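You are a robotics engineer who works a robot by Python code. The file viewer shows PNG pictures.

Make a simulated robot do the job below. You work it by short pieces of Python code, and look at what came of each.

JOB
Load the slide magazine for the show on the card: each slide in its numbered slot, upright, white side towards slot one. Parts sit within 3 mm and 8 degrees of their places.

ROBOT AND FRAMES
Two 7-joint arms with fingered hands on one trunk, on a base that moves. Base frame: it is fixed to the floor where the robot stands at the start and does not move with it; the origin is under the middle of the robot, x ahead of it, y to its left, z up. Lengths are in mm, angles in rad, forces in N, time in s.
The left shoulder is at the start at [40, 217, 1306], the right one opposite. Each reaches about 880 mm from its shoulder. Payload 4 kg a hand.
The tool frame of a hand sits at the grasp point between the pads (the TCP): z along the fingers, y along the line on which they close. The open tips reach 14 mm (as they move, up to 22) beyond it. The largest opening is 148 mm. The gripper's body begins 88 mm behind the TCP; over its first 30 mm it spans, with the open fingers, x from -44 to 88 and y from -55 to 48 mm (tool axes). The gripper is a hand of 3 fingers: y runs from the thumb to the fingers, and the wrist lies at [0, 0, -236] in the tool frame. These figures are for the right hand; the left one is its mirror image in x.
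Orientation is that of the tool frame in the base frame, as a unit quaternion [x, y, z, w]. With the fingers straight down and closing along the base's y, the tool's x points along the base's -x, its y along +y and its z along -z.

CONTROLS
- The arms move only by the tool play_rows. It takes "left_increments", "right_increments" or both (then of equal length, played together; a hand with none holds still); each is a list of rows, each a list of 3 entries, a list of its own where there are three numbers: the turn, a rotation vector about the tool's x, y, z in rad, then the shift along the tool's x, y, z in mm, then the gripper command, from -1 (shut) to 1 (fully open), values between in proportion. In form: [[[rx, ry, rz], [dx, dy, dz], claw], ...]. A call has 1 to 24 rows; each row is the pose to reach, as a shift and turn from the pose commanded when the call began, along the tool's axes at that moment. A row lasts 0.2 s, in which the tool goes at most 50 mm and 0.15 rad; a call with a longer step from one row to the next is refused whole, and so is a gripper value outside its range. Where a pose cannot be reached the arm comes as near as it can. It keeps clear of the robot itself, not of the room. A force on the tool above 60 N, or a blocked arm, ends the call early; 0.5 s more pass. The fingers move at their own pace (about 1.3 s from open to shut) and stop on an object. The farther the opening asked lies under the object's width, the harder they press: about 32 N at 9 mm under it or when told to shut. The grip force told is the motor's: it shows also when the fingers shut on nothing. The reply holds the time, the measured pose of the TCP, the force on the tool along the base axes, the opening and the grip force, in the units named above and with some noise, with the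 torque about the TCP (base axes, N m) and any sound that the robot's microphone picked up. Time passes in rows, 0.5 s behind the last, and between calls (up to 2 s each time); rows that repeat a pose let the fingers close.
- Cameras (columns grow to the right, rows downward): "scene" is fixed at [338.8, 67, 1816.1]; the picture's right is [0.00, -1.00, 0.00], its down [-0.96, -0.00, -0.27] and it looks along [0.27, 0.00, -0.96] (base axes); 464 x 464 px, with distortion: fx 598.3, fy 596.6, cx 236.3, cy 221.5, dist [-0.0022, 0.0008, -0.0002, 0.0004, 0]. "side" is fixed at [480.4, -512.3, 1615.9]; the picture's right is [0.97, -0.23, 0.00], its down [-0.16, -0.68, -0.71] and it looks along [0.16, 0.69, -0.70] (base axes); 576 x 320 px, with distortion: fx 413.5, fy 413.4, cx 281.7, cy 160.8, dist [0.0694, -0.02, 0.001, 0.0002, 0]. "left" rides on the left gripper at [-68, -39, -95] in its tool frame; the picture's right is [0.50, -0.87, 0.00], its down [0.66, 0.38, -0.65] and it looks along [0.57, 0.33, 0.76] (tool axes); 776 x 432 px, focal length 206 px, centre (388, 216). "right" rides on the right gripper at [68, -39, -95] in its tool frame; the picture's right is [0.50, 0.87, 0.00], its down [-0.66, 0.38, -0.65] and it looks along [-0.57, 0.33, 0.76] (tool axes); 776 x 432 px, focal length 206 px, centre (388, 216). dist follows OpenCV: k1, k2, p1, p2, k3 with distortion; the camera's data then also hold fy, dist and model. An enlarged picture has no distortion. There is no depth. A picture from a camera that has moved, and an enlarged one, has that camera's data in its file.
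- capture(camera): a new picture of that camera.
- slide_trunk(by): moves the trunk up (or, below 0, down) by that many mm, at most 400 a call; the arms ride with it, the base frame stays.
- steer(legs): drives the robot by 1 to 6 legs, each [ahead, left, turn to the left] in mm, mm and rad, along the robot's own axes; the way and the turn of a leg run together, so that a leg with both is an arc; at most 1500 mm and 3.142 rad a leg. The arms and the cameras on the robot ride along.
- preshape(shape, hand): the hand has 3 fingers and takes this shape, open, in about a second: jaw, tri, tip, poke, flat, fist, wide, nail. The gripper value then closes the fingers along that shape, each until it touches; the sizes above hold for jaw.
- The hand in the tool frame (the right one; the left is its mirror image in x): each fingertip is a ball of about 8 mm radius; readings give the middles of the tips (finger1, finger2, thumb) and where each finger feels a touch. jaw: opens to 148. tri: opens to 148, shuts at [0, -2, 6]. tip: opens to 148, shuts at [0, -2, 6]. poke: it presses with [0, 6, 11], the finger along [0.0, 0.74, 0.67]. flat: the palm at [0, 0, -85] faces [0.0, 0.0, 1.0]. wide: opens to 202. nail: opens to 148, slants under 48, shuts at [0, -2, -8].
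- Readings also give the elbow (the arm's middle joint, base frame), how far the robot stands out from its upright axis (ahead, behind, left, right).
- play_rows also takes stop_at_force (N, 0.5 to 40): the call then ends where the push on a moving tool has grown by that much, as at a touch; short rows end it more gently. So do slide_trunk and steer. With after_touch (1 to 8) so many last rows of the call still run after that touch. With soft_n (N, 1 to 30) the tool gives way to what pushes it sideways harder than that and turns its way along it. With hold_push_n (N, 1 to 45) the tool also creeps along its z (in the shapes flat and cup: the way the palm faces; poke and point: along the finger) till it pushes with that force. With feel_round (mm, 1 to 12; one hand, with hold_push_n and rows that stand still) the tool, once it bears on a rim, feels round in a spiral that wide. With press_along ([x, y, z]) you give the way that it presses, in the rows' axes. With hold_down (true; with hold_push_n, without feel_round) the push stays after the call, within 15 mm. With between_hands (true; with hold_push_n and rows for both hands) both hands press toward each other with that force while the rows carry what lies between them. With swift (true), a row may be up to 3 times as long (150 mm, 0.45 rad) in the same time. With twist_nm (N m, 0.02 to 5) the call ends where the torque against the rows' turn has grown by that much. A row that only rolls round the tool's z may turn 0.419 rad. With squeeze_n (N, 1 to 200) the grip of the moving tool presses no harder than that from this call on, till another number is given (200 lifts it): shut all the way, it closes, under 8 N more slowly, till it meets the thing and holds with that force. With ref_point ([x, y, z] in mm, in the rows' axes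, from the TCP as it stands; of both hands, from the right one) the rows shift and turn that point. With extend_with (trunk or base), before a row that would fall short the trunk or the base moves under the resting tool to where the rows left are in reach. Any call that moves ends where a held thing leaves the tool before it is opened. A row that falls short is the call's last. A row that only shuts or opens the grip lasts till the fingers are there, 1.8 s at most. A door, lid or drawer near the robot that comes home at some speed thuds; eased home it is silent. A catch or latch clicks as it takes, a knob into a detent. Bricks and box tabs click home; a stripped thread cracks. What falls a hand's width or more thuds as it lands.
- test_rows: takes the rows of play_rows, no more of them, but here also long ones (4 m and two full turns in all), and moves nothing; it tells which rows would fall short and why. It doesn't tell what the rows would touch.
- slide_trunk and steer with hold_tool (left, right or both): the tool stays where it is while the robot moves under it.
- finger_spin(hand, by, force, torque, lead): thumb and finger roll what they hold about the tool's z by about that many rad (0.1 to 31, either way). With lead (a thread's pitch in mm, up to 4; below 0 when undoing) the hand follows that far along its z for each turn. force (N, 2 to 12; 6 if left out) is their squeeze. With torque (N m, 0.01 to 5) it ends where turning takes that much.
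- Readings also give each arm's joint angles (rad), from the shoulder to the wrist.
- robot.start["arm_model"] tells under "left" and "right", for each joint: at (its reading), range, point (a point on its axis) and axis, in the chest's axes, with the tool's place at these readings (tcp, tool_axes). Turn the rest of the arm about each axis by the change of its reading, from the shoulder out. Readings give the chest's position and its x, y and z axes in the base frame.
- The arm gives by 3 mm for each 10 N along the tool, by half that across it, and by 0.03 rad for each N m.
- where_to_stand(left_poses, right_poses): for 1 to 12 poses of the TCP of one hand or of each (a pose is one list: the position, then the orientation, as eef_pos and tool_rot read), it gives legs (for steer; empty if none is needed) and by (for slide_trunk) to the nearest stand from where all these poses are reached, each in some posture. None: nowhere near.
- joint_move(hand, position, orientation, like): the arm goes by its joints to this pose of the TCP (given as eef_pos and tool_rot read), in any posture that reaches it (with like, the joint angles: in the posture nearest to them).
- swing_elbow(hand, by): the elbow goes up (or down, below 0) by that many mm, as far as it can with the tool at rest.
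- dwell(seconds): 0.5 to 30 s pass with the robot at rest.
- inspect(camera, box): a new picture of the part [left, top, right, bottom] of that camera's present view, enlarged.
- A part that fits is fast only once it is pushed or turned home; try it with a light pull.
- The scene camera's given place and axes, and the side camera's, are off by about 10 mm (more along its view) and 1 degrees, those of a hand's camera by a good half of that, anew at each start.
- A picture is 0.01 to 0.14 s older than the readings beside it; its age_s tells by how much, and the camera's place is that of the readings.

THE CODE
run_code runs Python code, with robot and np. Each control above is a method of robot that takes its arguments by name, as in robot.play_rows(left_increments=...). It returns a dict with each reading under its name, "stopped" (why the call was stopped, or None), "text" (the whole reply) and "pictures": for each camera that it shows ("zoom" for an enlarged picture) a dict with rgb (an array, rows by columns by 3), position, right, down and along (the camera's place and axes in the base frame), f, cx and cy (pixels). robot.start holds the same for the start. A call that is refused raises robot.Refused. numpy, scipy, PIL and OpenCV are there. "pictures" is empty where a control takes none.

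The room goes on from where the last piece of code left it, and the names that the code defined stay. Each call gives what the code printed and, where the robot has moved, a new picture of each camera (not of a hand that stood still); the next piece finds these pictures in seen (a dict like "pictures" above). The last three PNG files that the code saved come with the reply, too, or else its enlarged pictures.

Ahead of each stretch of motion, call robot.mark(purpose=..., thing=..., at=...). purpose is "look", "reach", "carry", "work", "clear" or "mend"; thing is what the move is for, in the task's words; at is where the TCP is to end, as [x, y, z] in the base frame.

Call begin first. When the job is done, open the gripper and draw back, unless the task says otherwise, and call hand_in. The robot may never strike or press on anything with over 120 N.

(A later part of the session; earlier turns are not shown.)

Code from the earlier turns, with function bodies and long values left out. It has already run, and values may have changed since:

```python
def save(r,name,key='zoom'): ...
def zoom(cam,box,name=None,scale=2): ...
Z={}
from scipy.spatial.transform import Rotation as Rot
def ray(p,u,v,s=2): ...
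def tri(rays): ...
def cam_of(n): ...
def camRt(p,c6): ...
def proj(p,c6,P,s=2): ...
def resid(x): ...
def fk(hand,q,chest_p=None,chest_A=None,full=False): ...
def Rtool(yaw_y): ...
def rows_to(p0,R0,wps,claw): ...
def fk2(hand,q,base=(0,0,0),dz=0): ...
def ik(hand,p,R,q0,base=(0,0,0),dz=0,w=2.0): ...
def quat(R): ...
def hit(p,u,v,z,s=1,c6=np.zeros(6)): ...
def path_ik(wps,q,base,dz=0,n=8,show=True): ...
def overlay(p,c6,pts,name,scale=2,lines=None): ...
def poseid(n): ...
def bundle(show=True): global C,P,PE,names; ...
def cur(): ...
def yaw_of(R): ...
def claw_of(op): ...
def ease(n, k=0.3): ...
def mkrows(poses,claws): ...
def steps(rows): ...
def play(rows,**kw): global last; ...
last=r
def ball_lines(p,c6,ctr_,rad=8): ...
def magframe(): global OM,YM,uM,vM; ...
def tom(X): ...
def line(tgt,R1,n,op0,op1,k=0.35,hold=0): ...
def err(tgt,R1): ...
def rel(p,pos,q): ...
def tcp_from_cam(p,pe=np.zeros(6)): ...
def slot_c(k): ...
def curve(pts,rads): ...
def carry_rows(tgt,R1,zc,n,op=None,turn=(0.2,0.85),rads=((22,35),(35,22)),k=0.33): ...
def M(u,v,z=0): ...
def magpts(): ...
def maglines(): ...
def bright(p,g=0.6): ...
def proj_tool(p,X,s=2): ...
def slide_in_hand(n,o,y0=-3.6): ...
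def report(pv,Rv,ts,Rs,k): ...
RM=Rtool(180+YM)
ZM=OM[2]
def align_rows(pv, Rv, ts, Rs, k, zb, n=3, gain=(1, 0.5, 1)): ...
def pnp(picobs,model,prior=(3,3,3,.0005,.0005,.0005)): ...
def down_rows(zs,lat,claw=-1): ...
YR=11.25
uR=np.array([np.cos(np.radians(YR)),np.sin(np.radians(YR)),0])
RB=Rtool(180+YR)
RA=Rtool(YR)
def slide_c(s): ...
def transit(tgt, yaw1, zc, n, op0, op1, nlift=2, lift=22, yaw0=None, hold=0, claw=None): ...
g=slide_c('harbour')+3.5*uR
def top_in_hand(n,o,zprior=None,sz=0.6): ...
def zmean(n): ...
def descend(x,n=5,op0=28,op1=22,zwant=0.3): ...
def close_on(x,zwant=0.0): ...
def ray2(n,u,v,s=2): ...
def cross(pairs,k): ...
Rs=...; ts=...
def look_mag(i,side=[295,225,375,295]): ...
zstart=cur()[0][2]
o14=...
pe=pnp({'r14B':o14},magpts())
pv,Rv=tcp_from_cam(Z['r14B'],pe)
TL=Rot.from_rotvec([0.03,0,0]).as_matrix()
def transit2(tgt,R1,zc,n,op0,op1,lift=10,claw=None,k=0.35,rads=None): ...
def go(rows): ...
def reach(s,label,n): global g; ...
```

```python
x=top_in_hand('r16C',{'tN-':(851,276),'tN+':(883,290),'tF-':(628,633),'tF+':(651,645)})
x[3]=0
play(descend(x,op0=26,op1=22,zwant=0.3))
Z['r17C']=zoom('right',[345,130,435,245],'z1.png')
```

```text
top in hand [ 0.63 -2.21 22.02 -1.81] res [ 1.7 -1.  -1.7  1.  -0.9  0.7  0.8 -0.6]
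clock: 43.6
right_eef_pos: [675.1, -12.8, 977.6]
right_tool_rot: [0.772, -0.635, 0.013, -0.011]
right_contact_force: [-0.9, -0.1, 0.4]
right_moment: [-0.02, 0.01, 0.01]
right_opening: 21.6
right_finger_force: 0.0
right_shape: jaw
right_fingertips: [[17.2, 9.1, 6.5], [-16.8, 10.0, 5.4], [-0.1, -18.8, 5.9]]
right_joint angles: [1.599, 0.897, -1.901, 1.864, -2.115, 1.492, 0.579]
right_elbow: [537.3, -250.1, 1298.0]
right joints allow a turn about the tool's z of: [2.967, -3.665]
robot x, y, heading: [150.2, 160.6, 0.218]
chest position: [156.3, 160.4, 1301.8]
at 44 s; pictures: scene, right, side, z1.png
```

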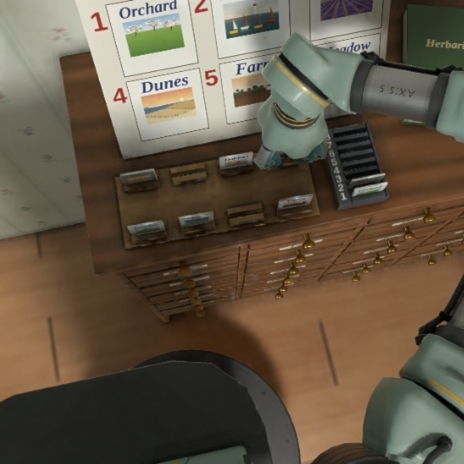

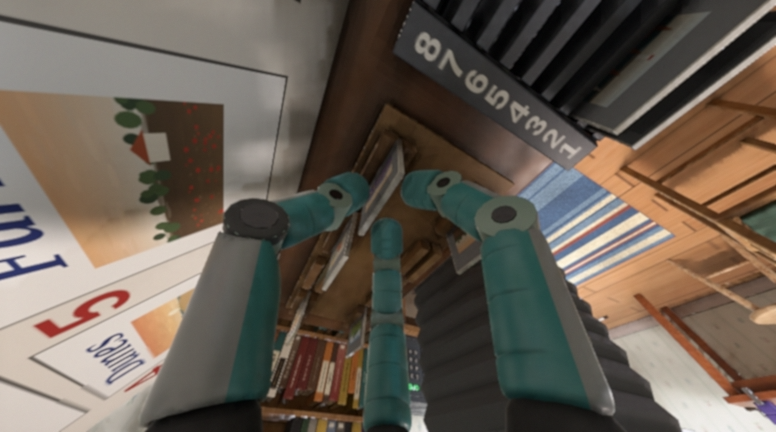

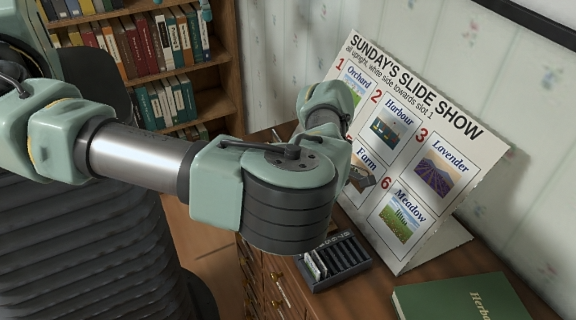

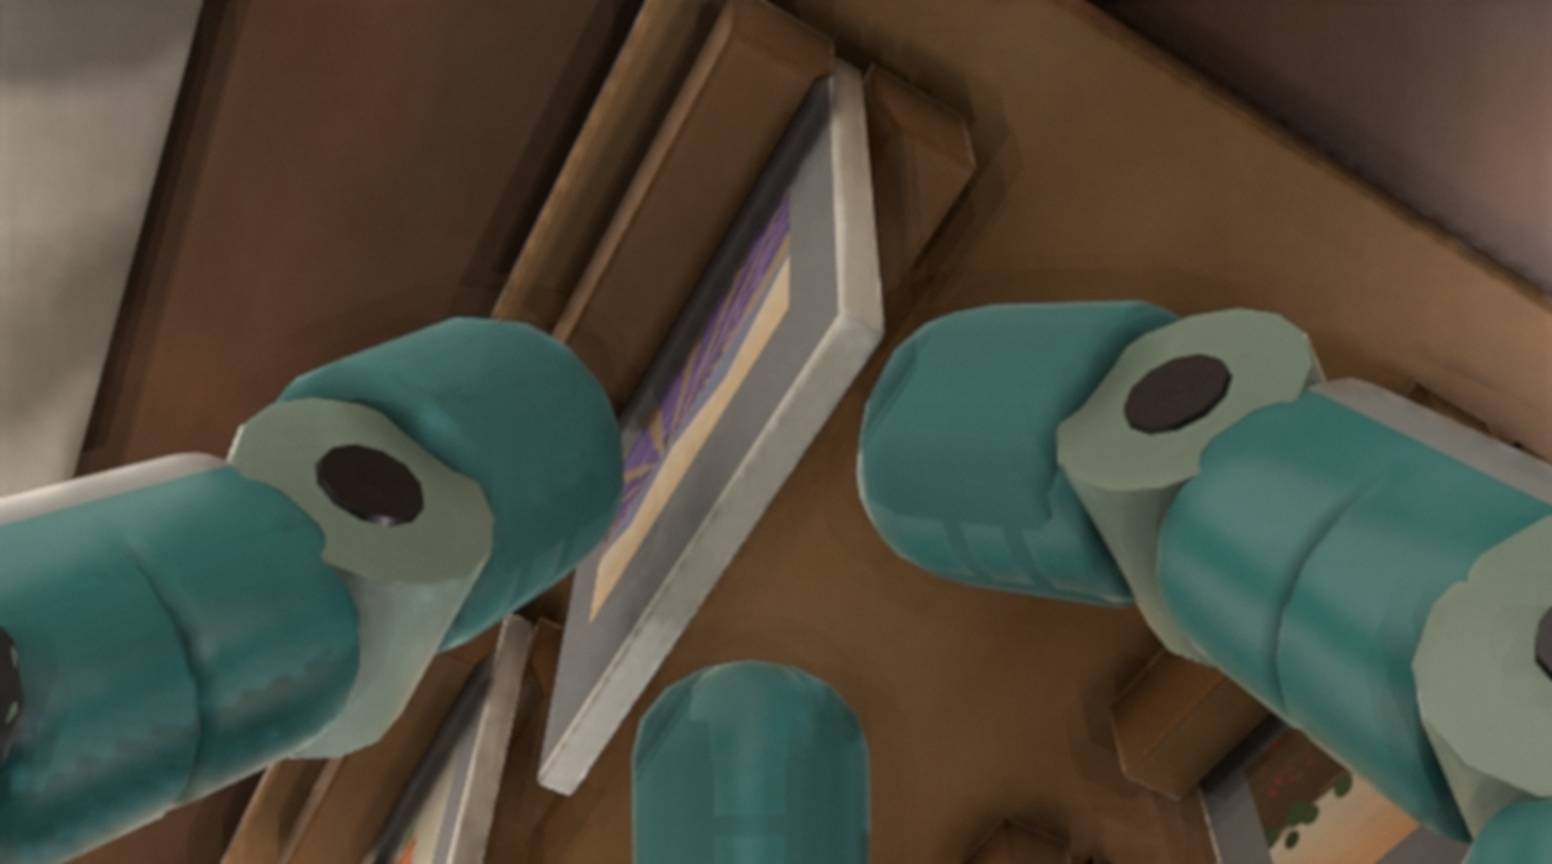

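```python
x=top_in_hand('r17C',{'tN-':(840,316),'tN+':(884,332),'tF-':(538,780),'tF+':(568,796)})
close_on(x,zwant=0.2)
assert 0.8<last['right_opening']<4 and last['right_finger_force']>8
def carry(k,label,zc,n,lift=14,zb=7):
    R1=RM@TL
    hov=slot_c(k)+[0,0,zb]-R1@np.array([0,-1.85,49.2])+0.7*uM
    rows,poses=transit2(hov,R1,zc,n,0,0,lift=lift,claw=-1,rads=((zc-cur()[0][2]-lift,28),(28,min(30,zc-hov[2]))))
    print(np.array([tom(p+R@np.array([0,-1.85,49.2])) for p,R in poses]))
    robot.mark(purpose='carry',thing=label,at=(hov-[0,0,16]).tolist())
    go(rows);err(hov,R1)
Z['r18C']=zoom('right',[345,130,435,245],'z1.png')
```

```text
top in hand [-0.11 -5.52 -0.31 -1.67] res [ 1.4 -2.7 -1.5  2.8 -2.2  1.2  2.3 -1.2]
shift [0.09103029478150151, -2.017145035059526, -0.5055163598286454]
clock: 44.9
right_eef_pos: [678.4, -13.0, 977.6]
right_tool_rot: [0.772, -0.635, 0.013, -0.011]
right_contact_force: [0.4, -0.5, 0.2]
right_moment: [-0.02, 0.0, 0.0]
right_opening: 4.4
right_finger_force: 9.3
right_shape: jaw
right_fingertips: [[8.9, 5.7, 5.3], [-6.4, 5.0, 7.1], [-0.2, -12.5, 6.3]]
right_touch: [[8.9, -1.8, 5.5], [-6.4, -1.7, 7.1], [0.1, -5.1, 6.1]]
right_joint angles: [1.6, 0.895, -1.901, 1.855, -2.112, 1.492, 0.572]
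right_elbow: [538.6, -248.3, 1298.7]
right joints allow a turn about the tool's z of: [2.967, -3.665]
robot x, y, heading: [150.2, 160.6, 0.218]
chest position: [156.3, 160.4, 1301.8]
Traceback (most recent call last):
  File "code45", line 4, in <module>
    assert 0.8<last['right_opening']<4 and last['right_finger_force']>8
           ^^^^^^^^^^^^^^^^^^^^^^^^^^^^^^^^^^^^^^^^^^^^^^^^^^^^^^^^^^^^
AssertionError
at 45 s; pictures: scene, right, side
```

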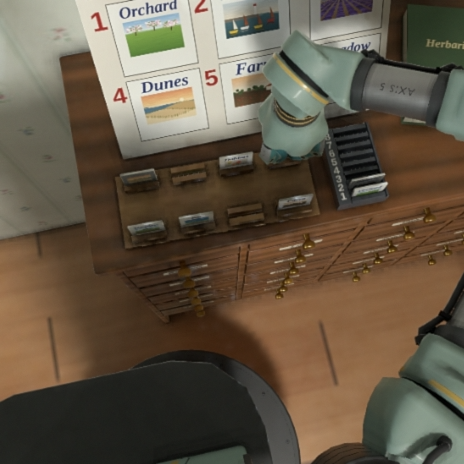

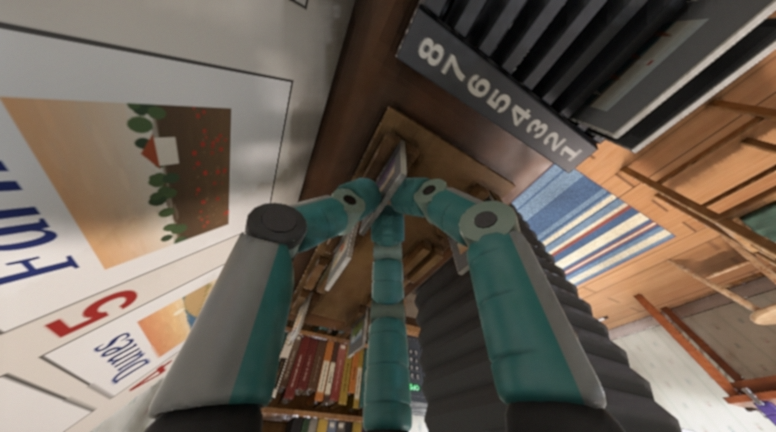

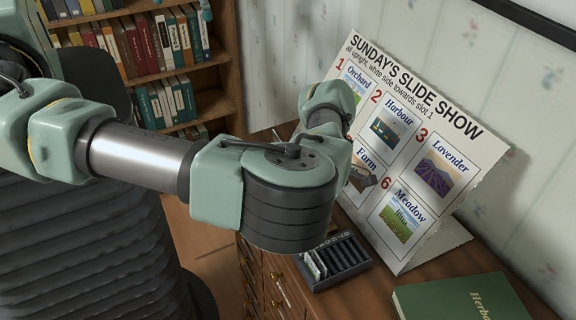

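```python
def carry(k,label,zc,n,lift=14,zb=7):
    R1=RM@TL
    hov=slot_c(k)+[0,0,zb]-R1@np.array([0,-1.85,49.2])+0.7*uM
    rows,poses=transit2(hov,R1,zc,n,0,0,lift=lift,claw=-1,rads=((zc-cur()[0][2]-lift,28),(28,min(30,zc-hov[2]))))
    print(np.array([tom(p+R@np.array([0,-1.85,49.2])) for p,R in poses]))
    robot.mark(purpose='carry',thing=label,at=(hov-[0,0,16]).tolist())
    go(rows);err(hov,R1)
Z['r18C']=zoom('right',[345,130,435,245],'z1.png')
```

```text
at 45 s; pictures: z1.png
```

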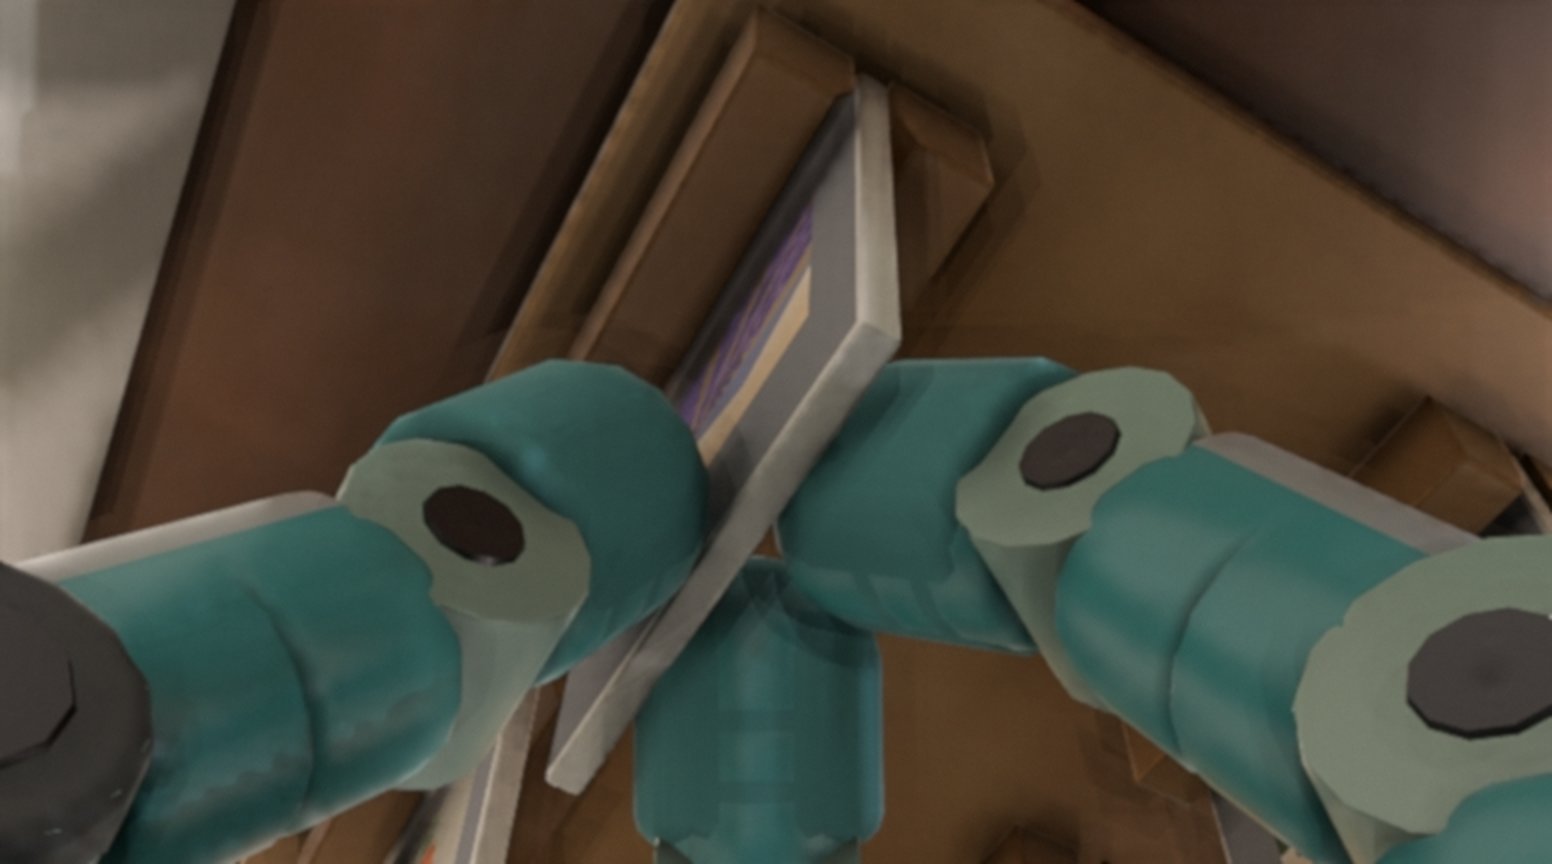

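```python
carry(3,'Lavender slide to slot 3',1022,12)
look_mag(19,side=[300,222,380,292])
```

```text
[[ 99.54  82.68 -20.33]
 [ 99.54  82.68 -12.33]
 [ 99.11  81.87   0.29]
 [ 95.3   74.58  15.16]
 [ 86.37  57.48  20.74]
 [ 76.83  39.24  20.74]
 [ 67.3   20.99  20.73]
 [ 57.81   2.83  20.73]
 [ 49.8  -12.5   20.11]
 [ 44.27 -23.17  16.37]
 [ 42.01 -27.52  10.28]
 [ 41.8  -27.93   7.  ]]
(0.005, np.float64(20.6))
clock: 47.8
right_eef_pos: [646.5, -135.3, 1008.1]
right_tool_rot: [0.781, -0.625, 0.007, -0.011]
right_contact_force: [0.2, -0.4, -0.1]
right_moment: [0.02, 0.01, -0.02]
right_opening: 2.2
right_finger_force: 9.9
right_shape: jaw
right_fingertips: [[6.2, 3.8, 5.3], [-5.7, 3.9, 5.9], [-0.4, -10.0, 6.5]]
right_touch: [[3.8, 0.9, 5.6], [-3.8, 0.9, 6.3], [0.4, -5.1, 6.0]]
right_joint angles: [1.747, 1.227, -1.986, 1.957, -2.08, 1.541, 0.274]
right_elbow: [455.4, -338.7, 1314.5]
right joints allow a turn about the tool's z of: [2.793, -3.316]
robot x, y, heading: [150.2, 160.6, 0.218]
chest position: [153.3, 159.4, 1300.6]
err u,v,z [ 0.01 -1.51 -0.17] rot(base) mrad [1.9 4.6 3.1]
{'sFL': [1104.0, 979.0], 'sBL': [455.0, 694.0], 'sBR': [473.0, 599.0], 'sFR': [1153.0, 918.0], 'wFO': [1357.0, 667.0], 'wBO': [551.0, 179.0], 'wFI': [1345.0, 681.0], 'wBI': [546.0, 205.0]}
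at 48 s; pictures: scene, right, side, z1.png, z2.png, z3.png
```

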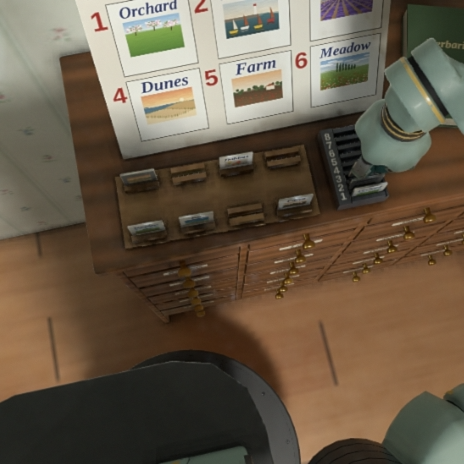

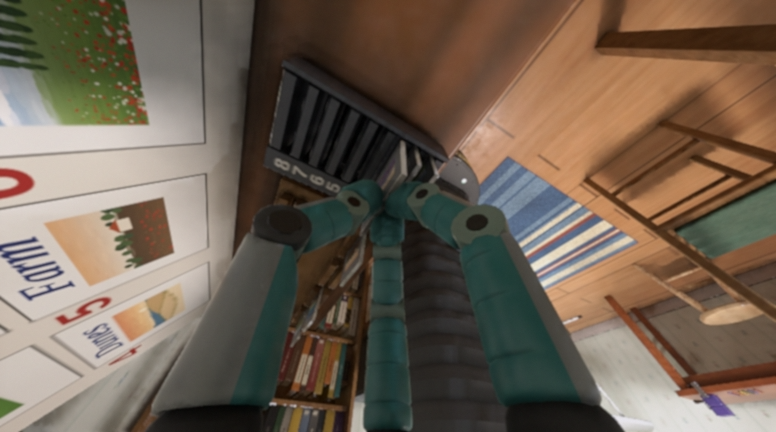

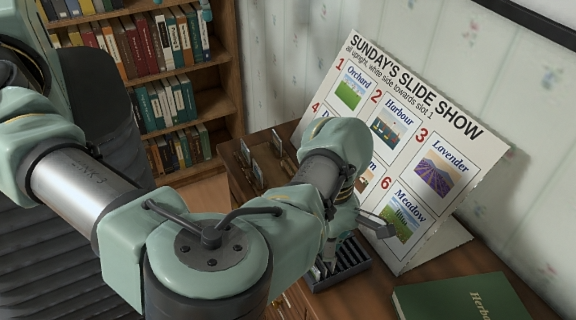

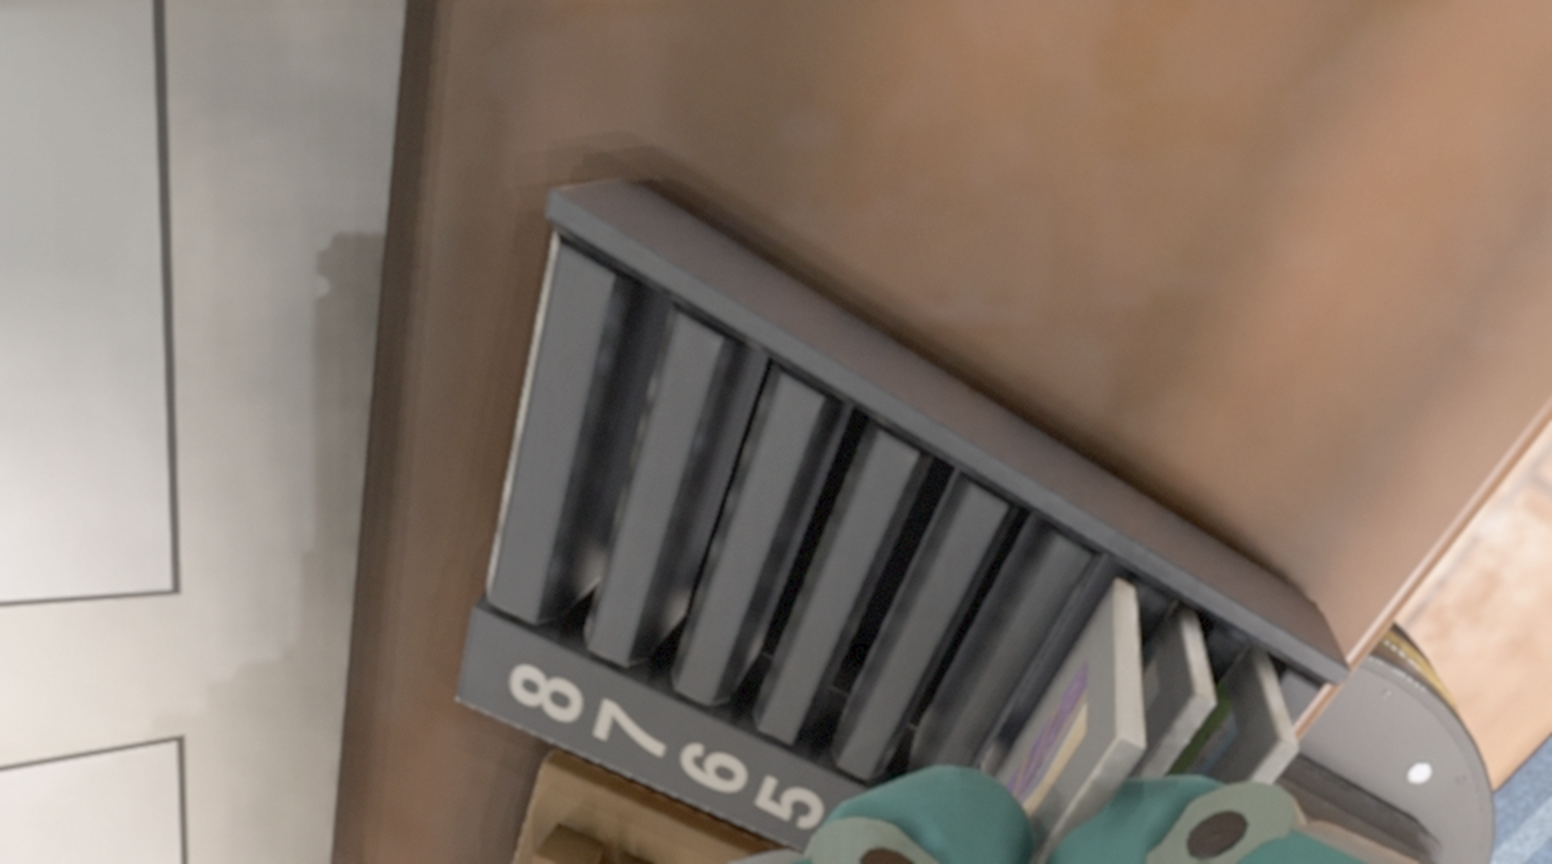

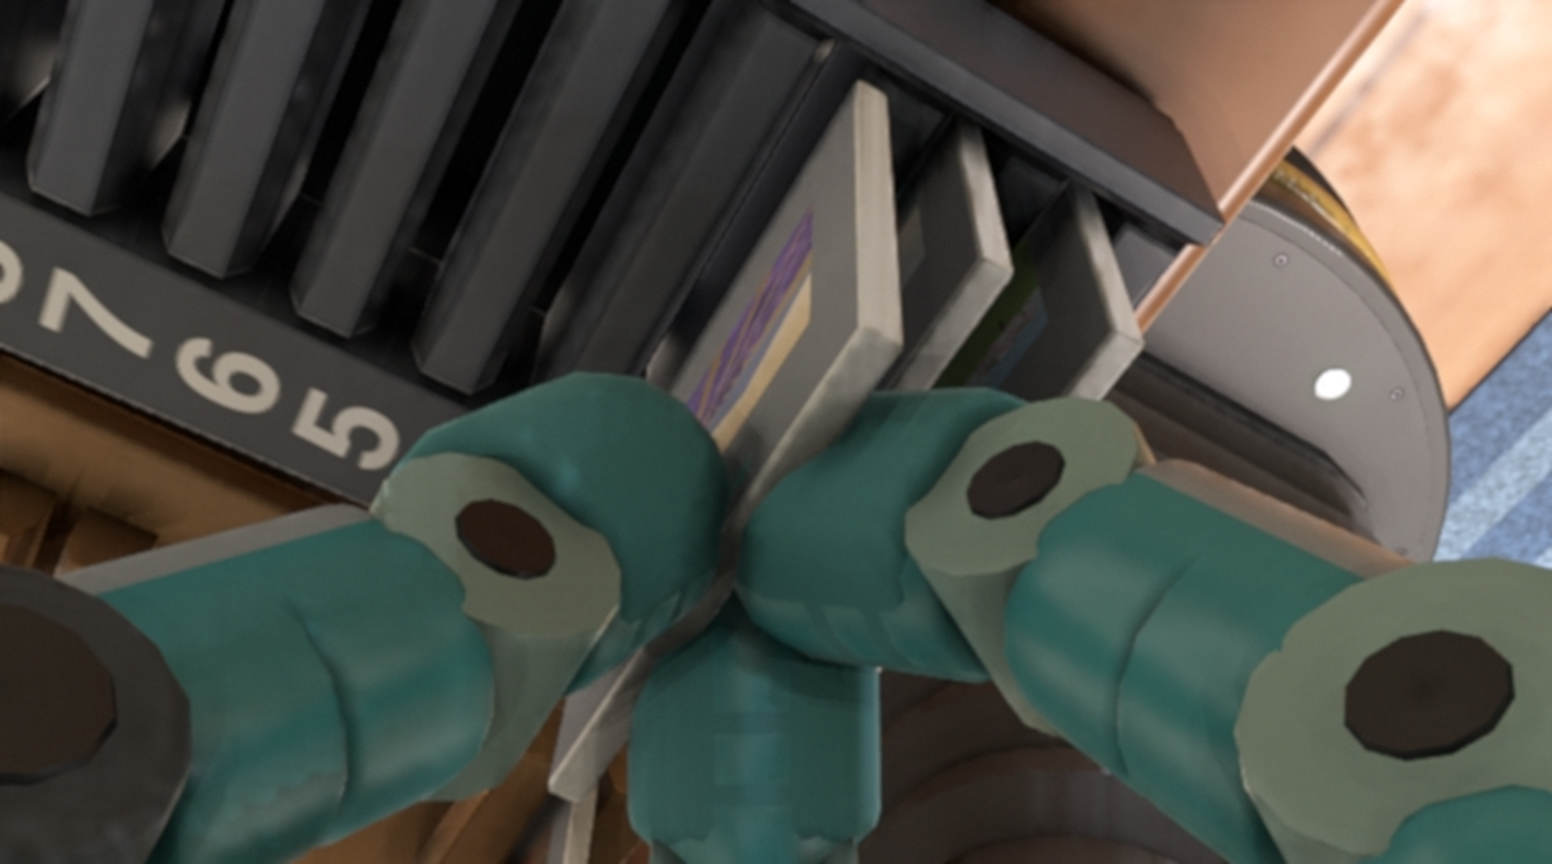

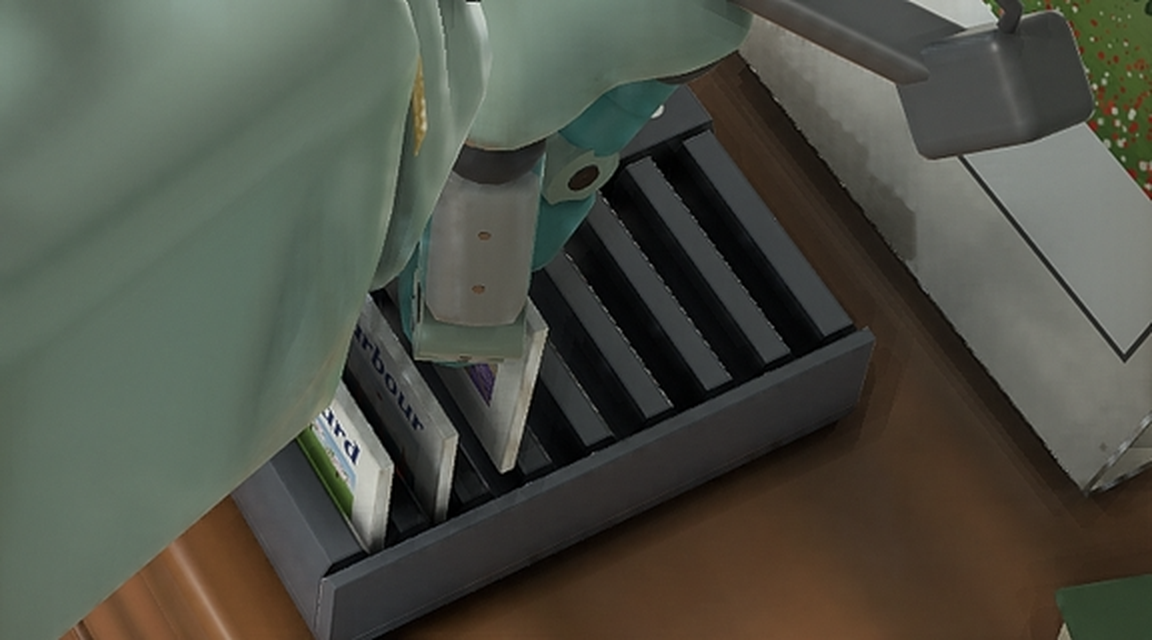

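```python
o19={'wBO':(552,189),'wBI':(546,215),'sBR':(475,606),'sBL':(456,700),'wFO':(1351,670),'wFI':(1340,685),'8LF':(534,625),'7LB':(587,650),'7LF':(626,668),'6LB':(674,690),'6LF':(710,708),'5LB':(757,729),'5LF':(790,746),'4LB':(838,766),'4LF':(869,782),'7RB':(681,312),'7RF':(725,338),'6RB':(784,372),'6RF':(826,396),'5RB':(881,429),'5RF':(920,452),'4RB':(972,483),'4RF':(1009,504),'3RB':(1058,533),'3RF':(1093,553)}
def measure(i,k,om,osl,oside):
    global pv,Rv,ts,Rs
    pe=pnp({f'r{i}B':om},magpts());PE[f'r{i}']=pe
    pv,Rv=tcp_from_cam(Z[f'r{i}B'],pe);print(pv,Rv[:,2]*1000,yaw_of(Rv),cur()[0])
    ts,Rs=slide_in_hand(f'r{i}C',osl,y0=-3.7)
    report(pv,Rv,ts,Rs,k)
    cross([((f'r{i}C',)+osl[q],(f's{i}',)+uv) for q,uv in oside.items()],k)
    for t in last['right_fingertips']: print('tip',tom(pv+Rv@np.array(t)))
measure(19,3,o19,{'tN-':(859,327),'tN+':(903,345),'tF-':(549,788),'tF+':(577,803),'bN-':(858,80),'bN+':(887,96)},{'bN+':(499,473),'bN-':(513,468),'tN+':(533,335),'tN-':(548,330)})
```

```text
pnp [ 0.48 -0.62 -0.57 -1.94] rms px 1.619239373108682 max 3.0784153772754053
[ 646.09 -136.12 1007.36] [  26.23    8.46 -999.62] -167.45594926423274 [ 646.5 -135.3 1008.1]
slide in hand: top [-0.29 -4.19 -0.39] rot mrad [-66.33 -11.51   9.42] bottom [-0.88 -0.88 49.49] res [ 1.8 -2.1 -1.8  2.3 -2.8  0.1  3.2 -0.2 -0.3 -0.9  0.   0.9]
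top mid rel. slot (u,v,z) [ 0.95 -1.93 55.72]
bottom mid rel. slot (u,v,z) [-0.99 -1.21  5.76]
bottom near rel. slot (u,v,z) [ -1.2  -26.21   5.41]
bottom far rel. slot (u,v,z) [-0.78 23.78  6.11]
 stereo [ -2.53 -26.52   6.49] 0.04
 stereo [  0.55 -26.52   6.22] 0.1
 stereo [ -0.73 -27.4   55.77] 0.12
 stereo [  2.48 -27.24  55.43] 0.4
tip [ 34.23 -36.34  49.79]
tip [ 34.13 -24.44  49.22]
tip [ 48.05 -29.72  48.99]
at 48 s; pictures: none, as the robot has not moved
```

```python
def insert(k,label,tipz=34.3,dz_fix=0.4,lat=np.zeros(3)):
    rv=Rot.from_matrix((Rv@Rs).T@RM).as_rotvec()*np.array([1,0.8,0.7])
    dR=Rot.from_rotvec(rv).as_matrix();b=ts+Rs@np.array([0,0,50.])
    z0=tom(pv+Rv@b)[2]
    # depth at which the two fingertips are just above the neighbour's top
    tip=np.array([0,last['right_fingertips'][0][1],5.7])
    zb=tipz-(Rv@dR@(tip-b))[2]
    zs=[z0-0.8,min(z0-2,3.5),1.0,-2.5,zb+2.6,zb+0.8,zb]
    rows=[]
    for i,z in enumerate(zs):
        s=[0.45,1,1,1,1,1,1][i];dRi=Rot.from_rotvec(rv*s).as_matrix()
        now=pv+Rv@b;goal=slot_c(k)+lat;w=now+(goal-now)*s;w[2]=ZM+z
        rows.append([(rv*s).tolist(),(Rv.T@(w-pv)-dRi@b).tolist(),-1])
    print('turn',rv*1000,'z from',z0,'to',zb,rows[-1][1])
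    zst=cur()[0][2]
    robot.mark(purpose='carry',thing=label,at=(cur()[0]+cur()[1]@np.array(rows[-1][1])).tolist())
    play(rows,stop_at_force=3);print(last['stopped'],zst-cur()[0][2])
insert(3,'Lavender slide into slot 3',lat=-0.2*uM+0.1*vM)
Z['r20C']=zoom('right',[345,130,435,245],'z2.png')
Z['s20']=zoom('side',[300,222,380,292],'z3.png')
```

```text
turn [38.9  11.34 -5.74] z from 5.763394481296359 to -9.091865622481187 [-1.8237789105907378, 1.536711482408941, 14.939407510112744]
clock: 49.8
right_eef_pos: [645.4, -133.0, 993.1]
right_tool_rot: [0.783, -0.621, 0.023, -0.025]
right_contact_force: [-0.2, -0.3, -0.3]
right_moment: [0.0, 0.0, -0.03]
right_opening: 1.7
right_finger_force: 10.0
right_shape: jaw
right_fingertips: [[6.2, 3.8, 5.3], [-5.7, 3.9, 5.9], [-0.4, -10.0, 6.5]]
right_touch: [[4.0, -0.3, 6.2], [-4.1, 0.8, 6.2], [-0.1, -4.6, 5.9]]
right_joint angles: [1.703, 1.237, -1.984, 1.99, -2.133, 1.475, 0.335]
right_elbow: [449.6, -339.1, 1310.3]
right joints allow a turn about the tool's z of: [2.793, -3.491]
robot x, y, heading: [150.2, 160.6, 0.218]
chest position: [153.2, 159.4, 1300.6]
None 15.0
at 50 s; pictures: scene, right, side, z2.png, z3.png
```

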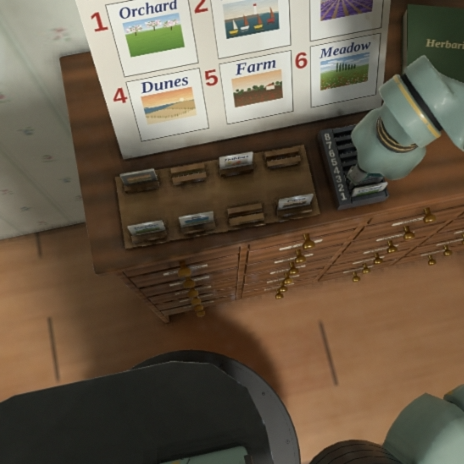

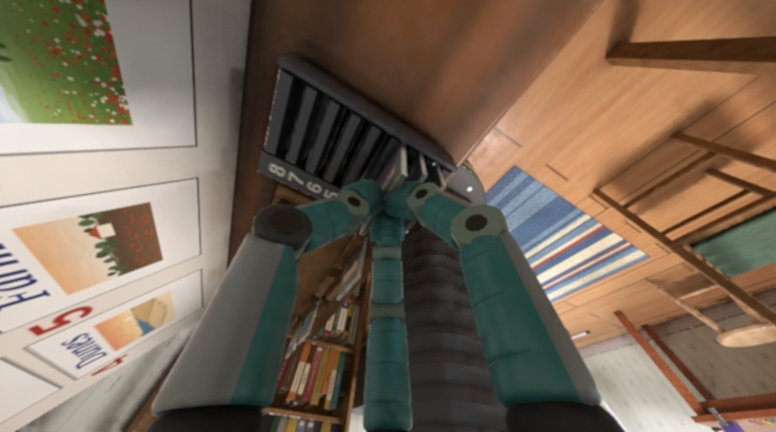

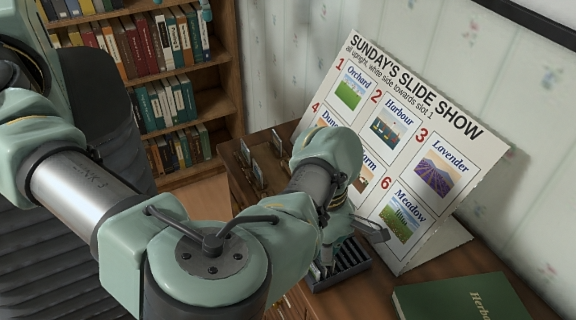

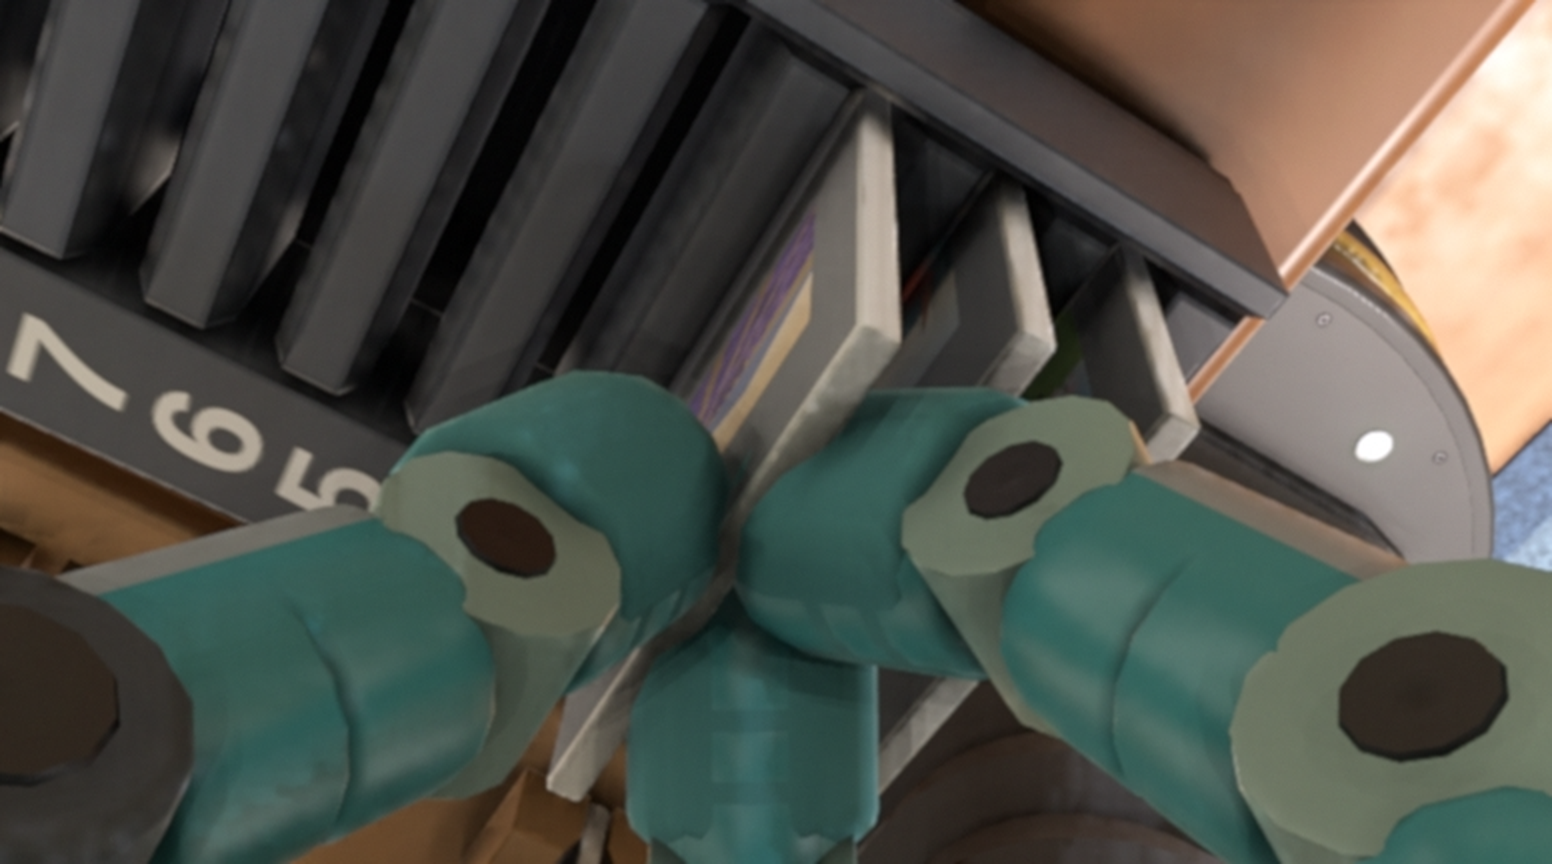

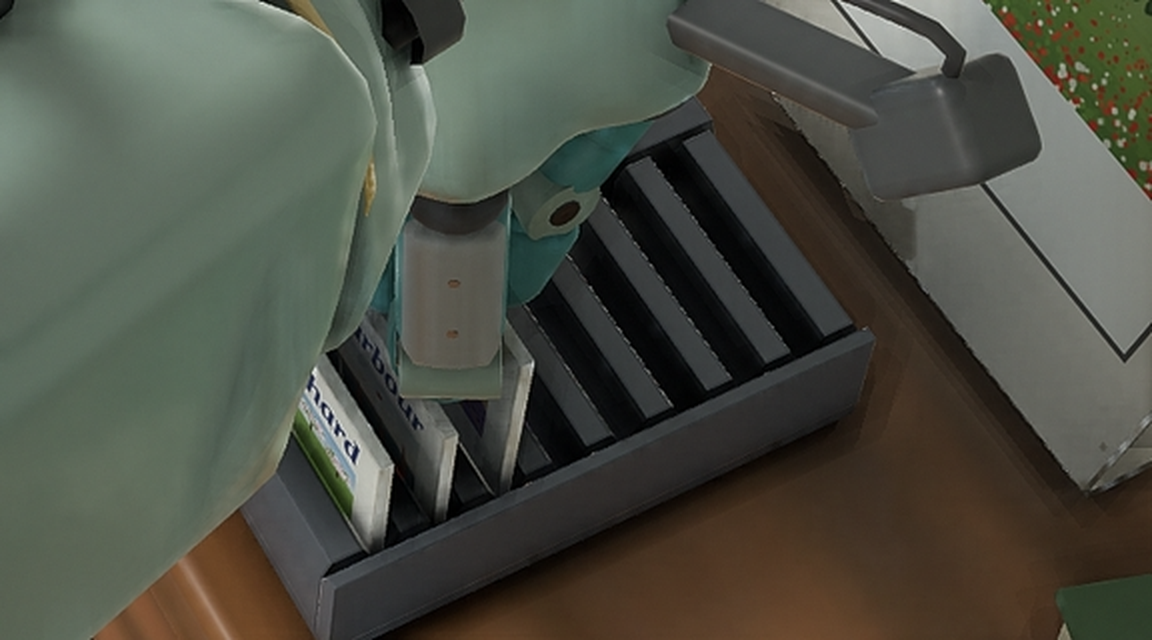

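```python
def release(label):
    robot.mark(purpose='clear',thing=label,at=cur()[0].tolist())
    play([[[0,0,0],[0,0,0],claw_of(11)]])
release('Lavender slide in slot 3')
Z['r21C']=zoom('right',[345,130,435,245],'z2.png')
Z['s21']=zoom('side',[300,222,380,292],'z3.png')
g=slide_c('dunes')+2.5*uR
hov=g+[0,0,22]
rows,poses=transit(hov,360+YR,1016,24,12,26,lift=10)
print(steps(rows));t=robot.test_rows(right_increments=rows);print(t['text'])
```

```text
clock: 51.0
right_eef_pos: [645.5, -132.9, 993.2]
right_tool_rot: [0.783, -0.621, 0.023, -0.025]
right_contact_force: [-0.3, 0.1, -0.5]
right_mean force: [0.22, 0.21, -0.23]
right_moment: [-0.01, -0.01, 0.01]
right_opening: 9.3
right_finger_force: 0.1
right_shape: jaw
right_fingertips: [[11.4, 6.2, 5.5], [-11.0, 7.1, 6.5], [-0.3, -13.5, 6.1]]
right_joint angles: [1.703, 1.237, -1.983, 1.99, -2.133, 1.475, 0.335]
right_elbow: [449.6, -339.1, 1310.3]
right joints allow a turn about the tool's z of: [2.793, -3.491]
robot x, y, heading: [150.2, 160.6, 0.218]
chest position: [153.3, 159.4, 1300.6]
(0.148, np.float64(22.4))
every row is in reach
right fingertips at the last pose, as now bent (base frame): [[645.0, 216.0, 995.0], [651.0, 195.0, 994.0], [628.0, 201.0, 994.0]]
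at 51 s; pictures: scene, right, side, z2.png, z3.png
```

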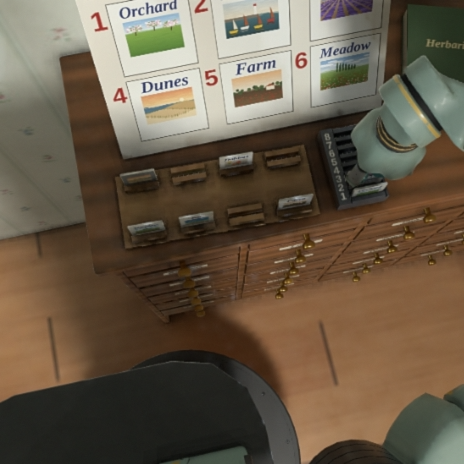

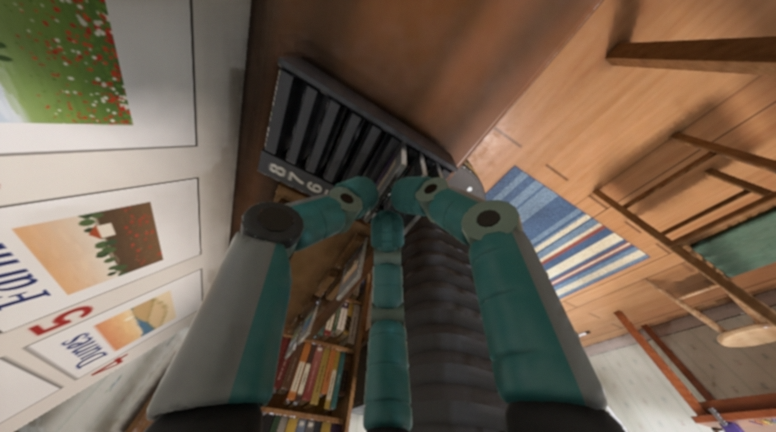

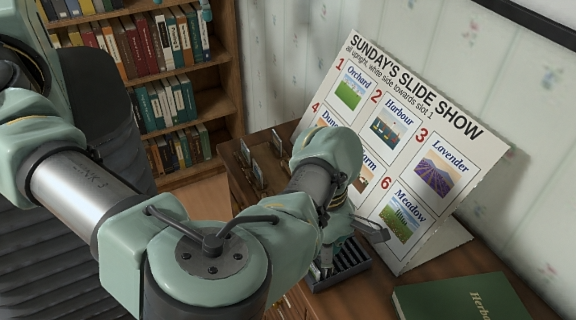

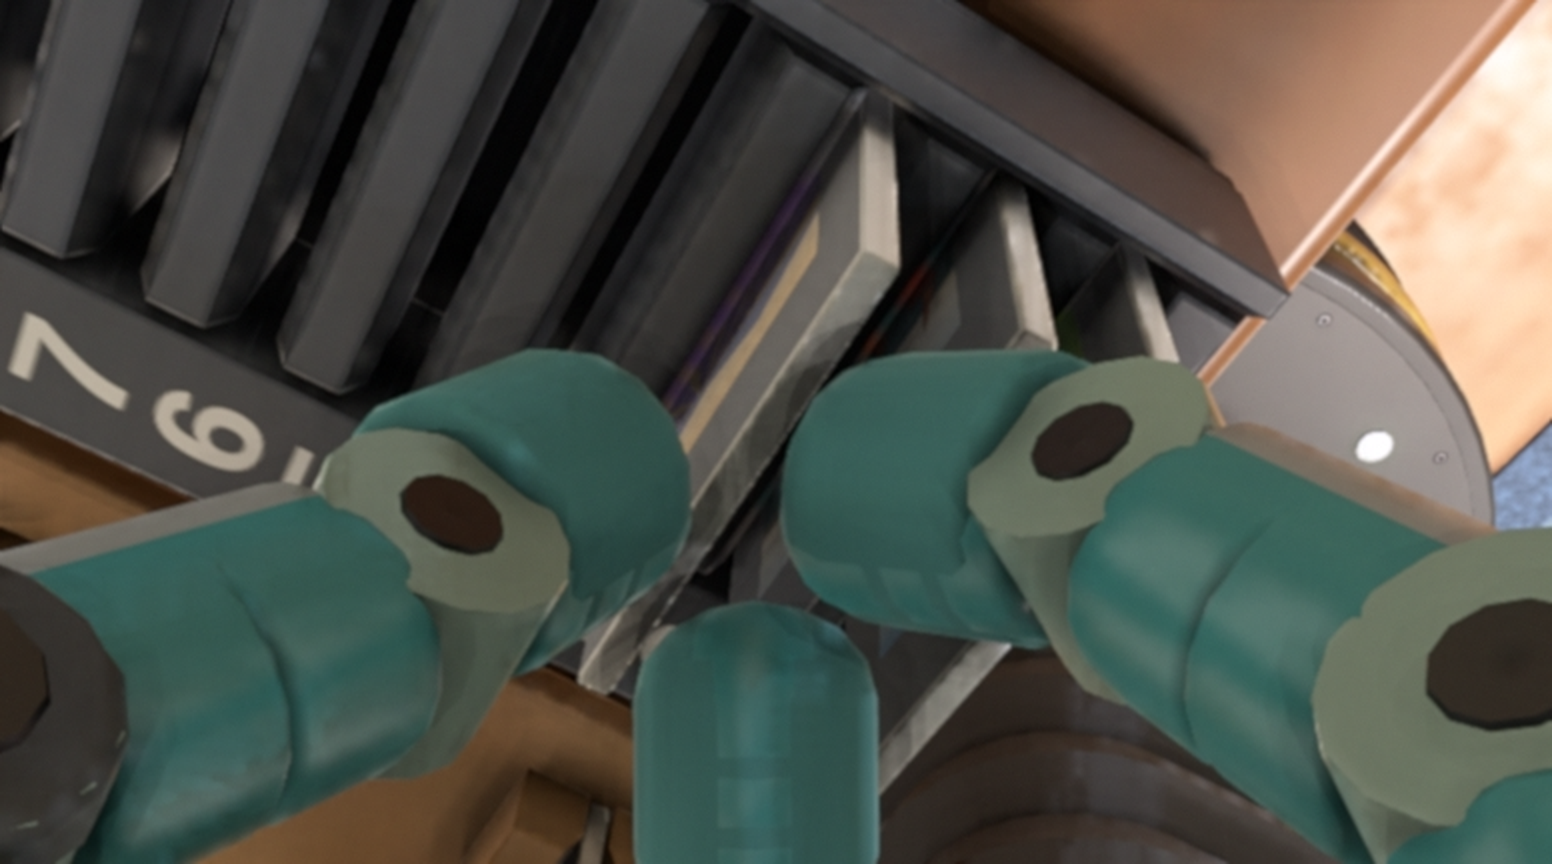

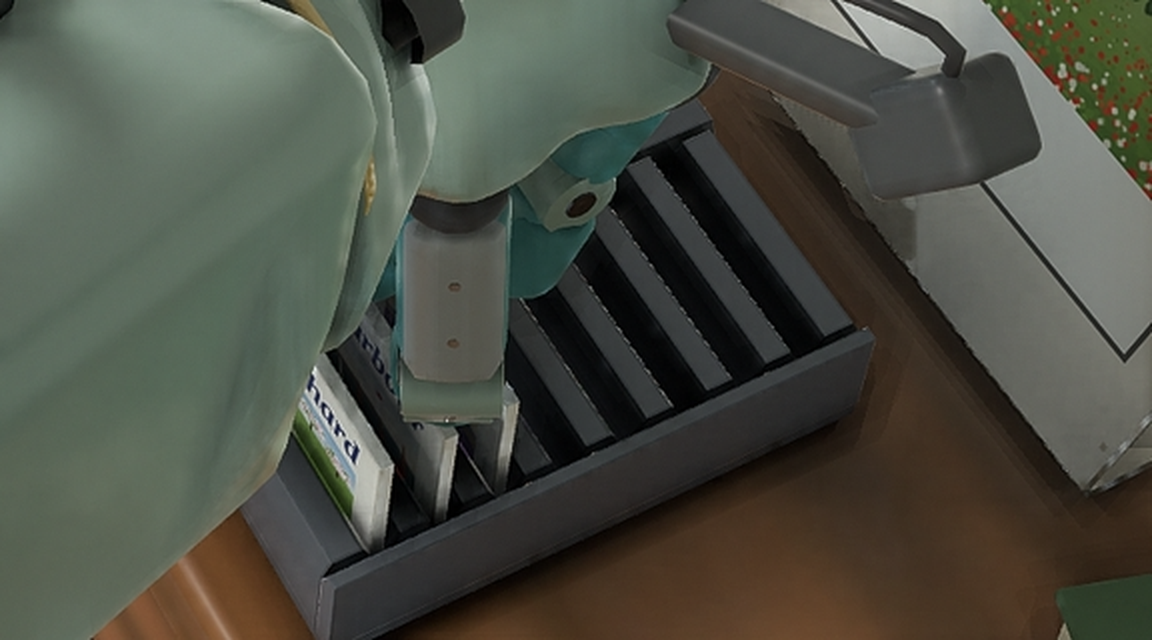

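```python
robot.mark(purpose='reach',thing='Dunes slide',at=g.tolist())
play(rows);err(hov,RA)
Z['r22C']=zoom('right',[335,110,445,250],'z1.png')
Z['s22']=zoom('side',[282,222,392,296],'z2.png')
```

```text
clock: 57.0
right_eef_pos: [641.6, 203.7, 998.2]
right_tool_rot: [0.637, 0.771, -0.001, 0.002]
right_contact_force: [-0.5, -0.4, 0.1]
right_moment: [-0.05, -0.01, -0.01]
right_opening: 23.1
right_finger_force: 0.0
right_shape: jaw
right_fingertips: [[18.7, 10.3, 5.5], [-18.1, 10.3, 6.0], [-0.2, -19.8, 5.1]]
right_joint angles: [1.749, 0.307, -2.053, 1.698, -1.824, 1.337, -2.164]
right_elbow: [596.4, -50.9, 1352.9]
right joints allow a turn about the tool's z of: [5.76, -0.698]
robot x, y, heading: [150.2, 160.6, 0.218]
chest position: [155.6, 161.8, 1303.3]
err u,v,z [ 1.46 -1.51 -2.15] rot(base) mrad [-4.1 -1.8 -6.6]
at 57 s; pictures: scene, right, side, z1.png, z2.png
```

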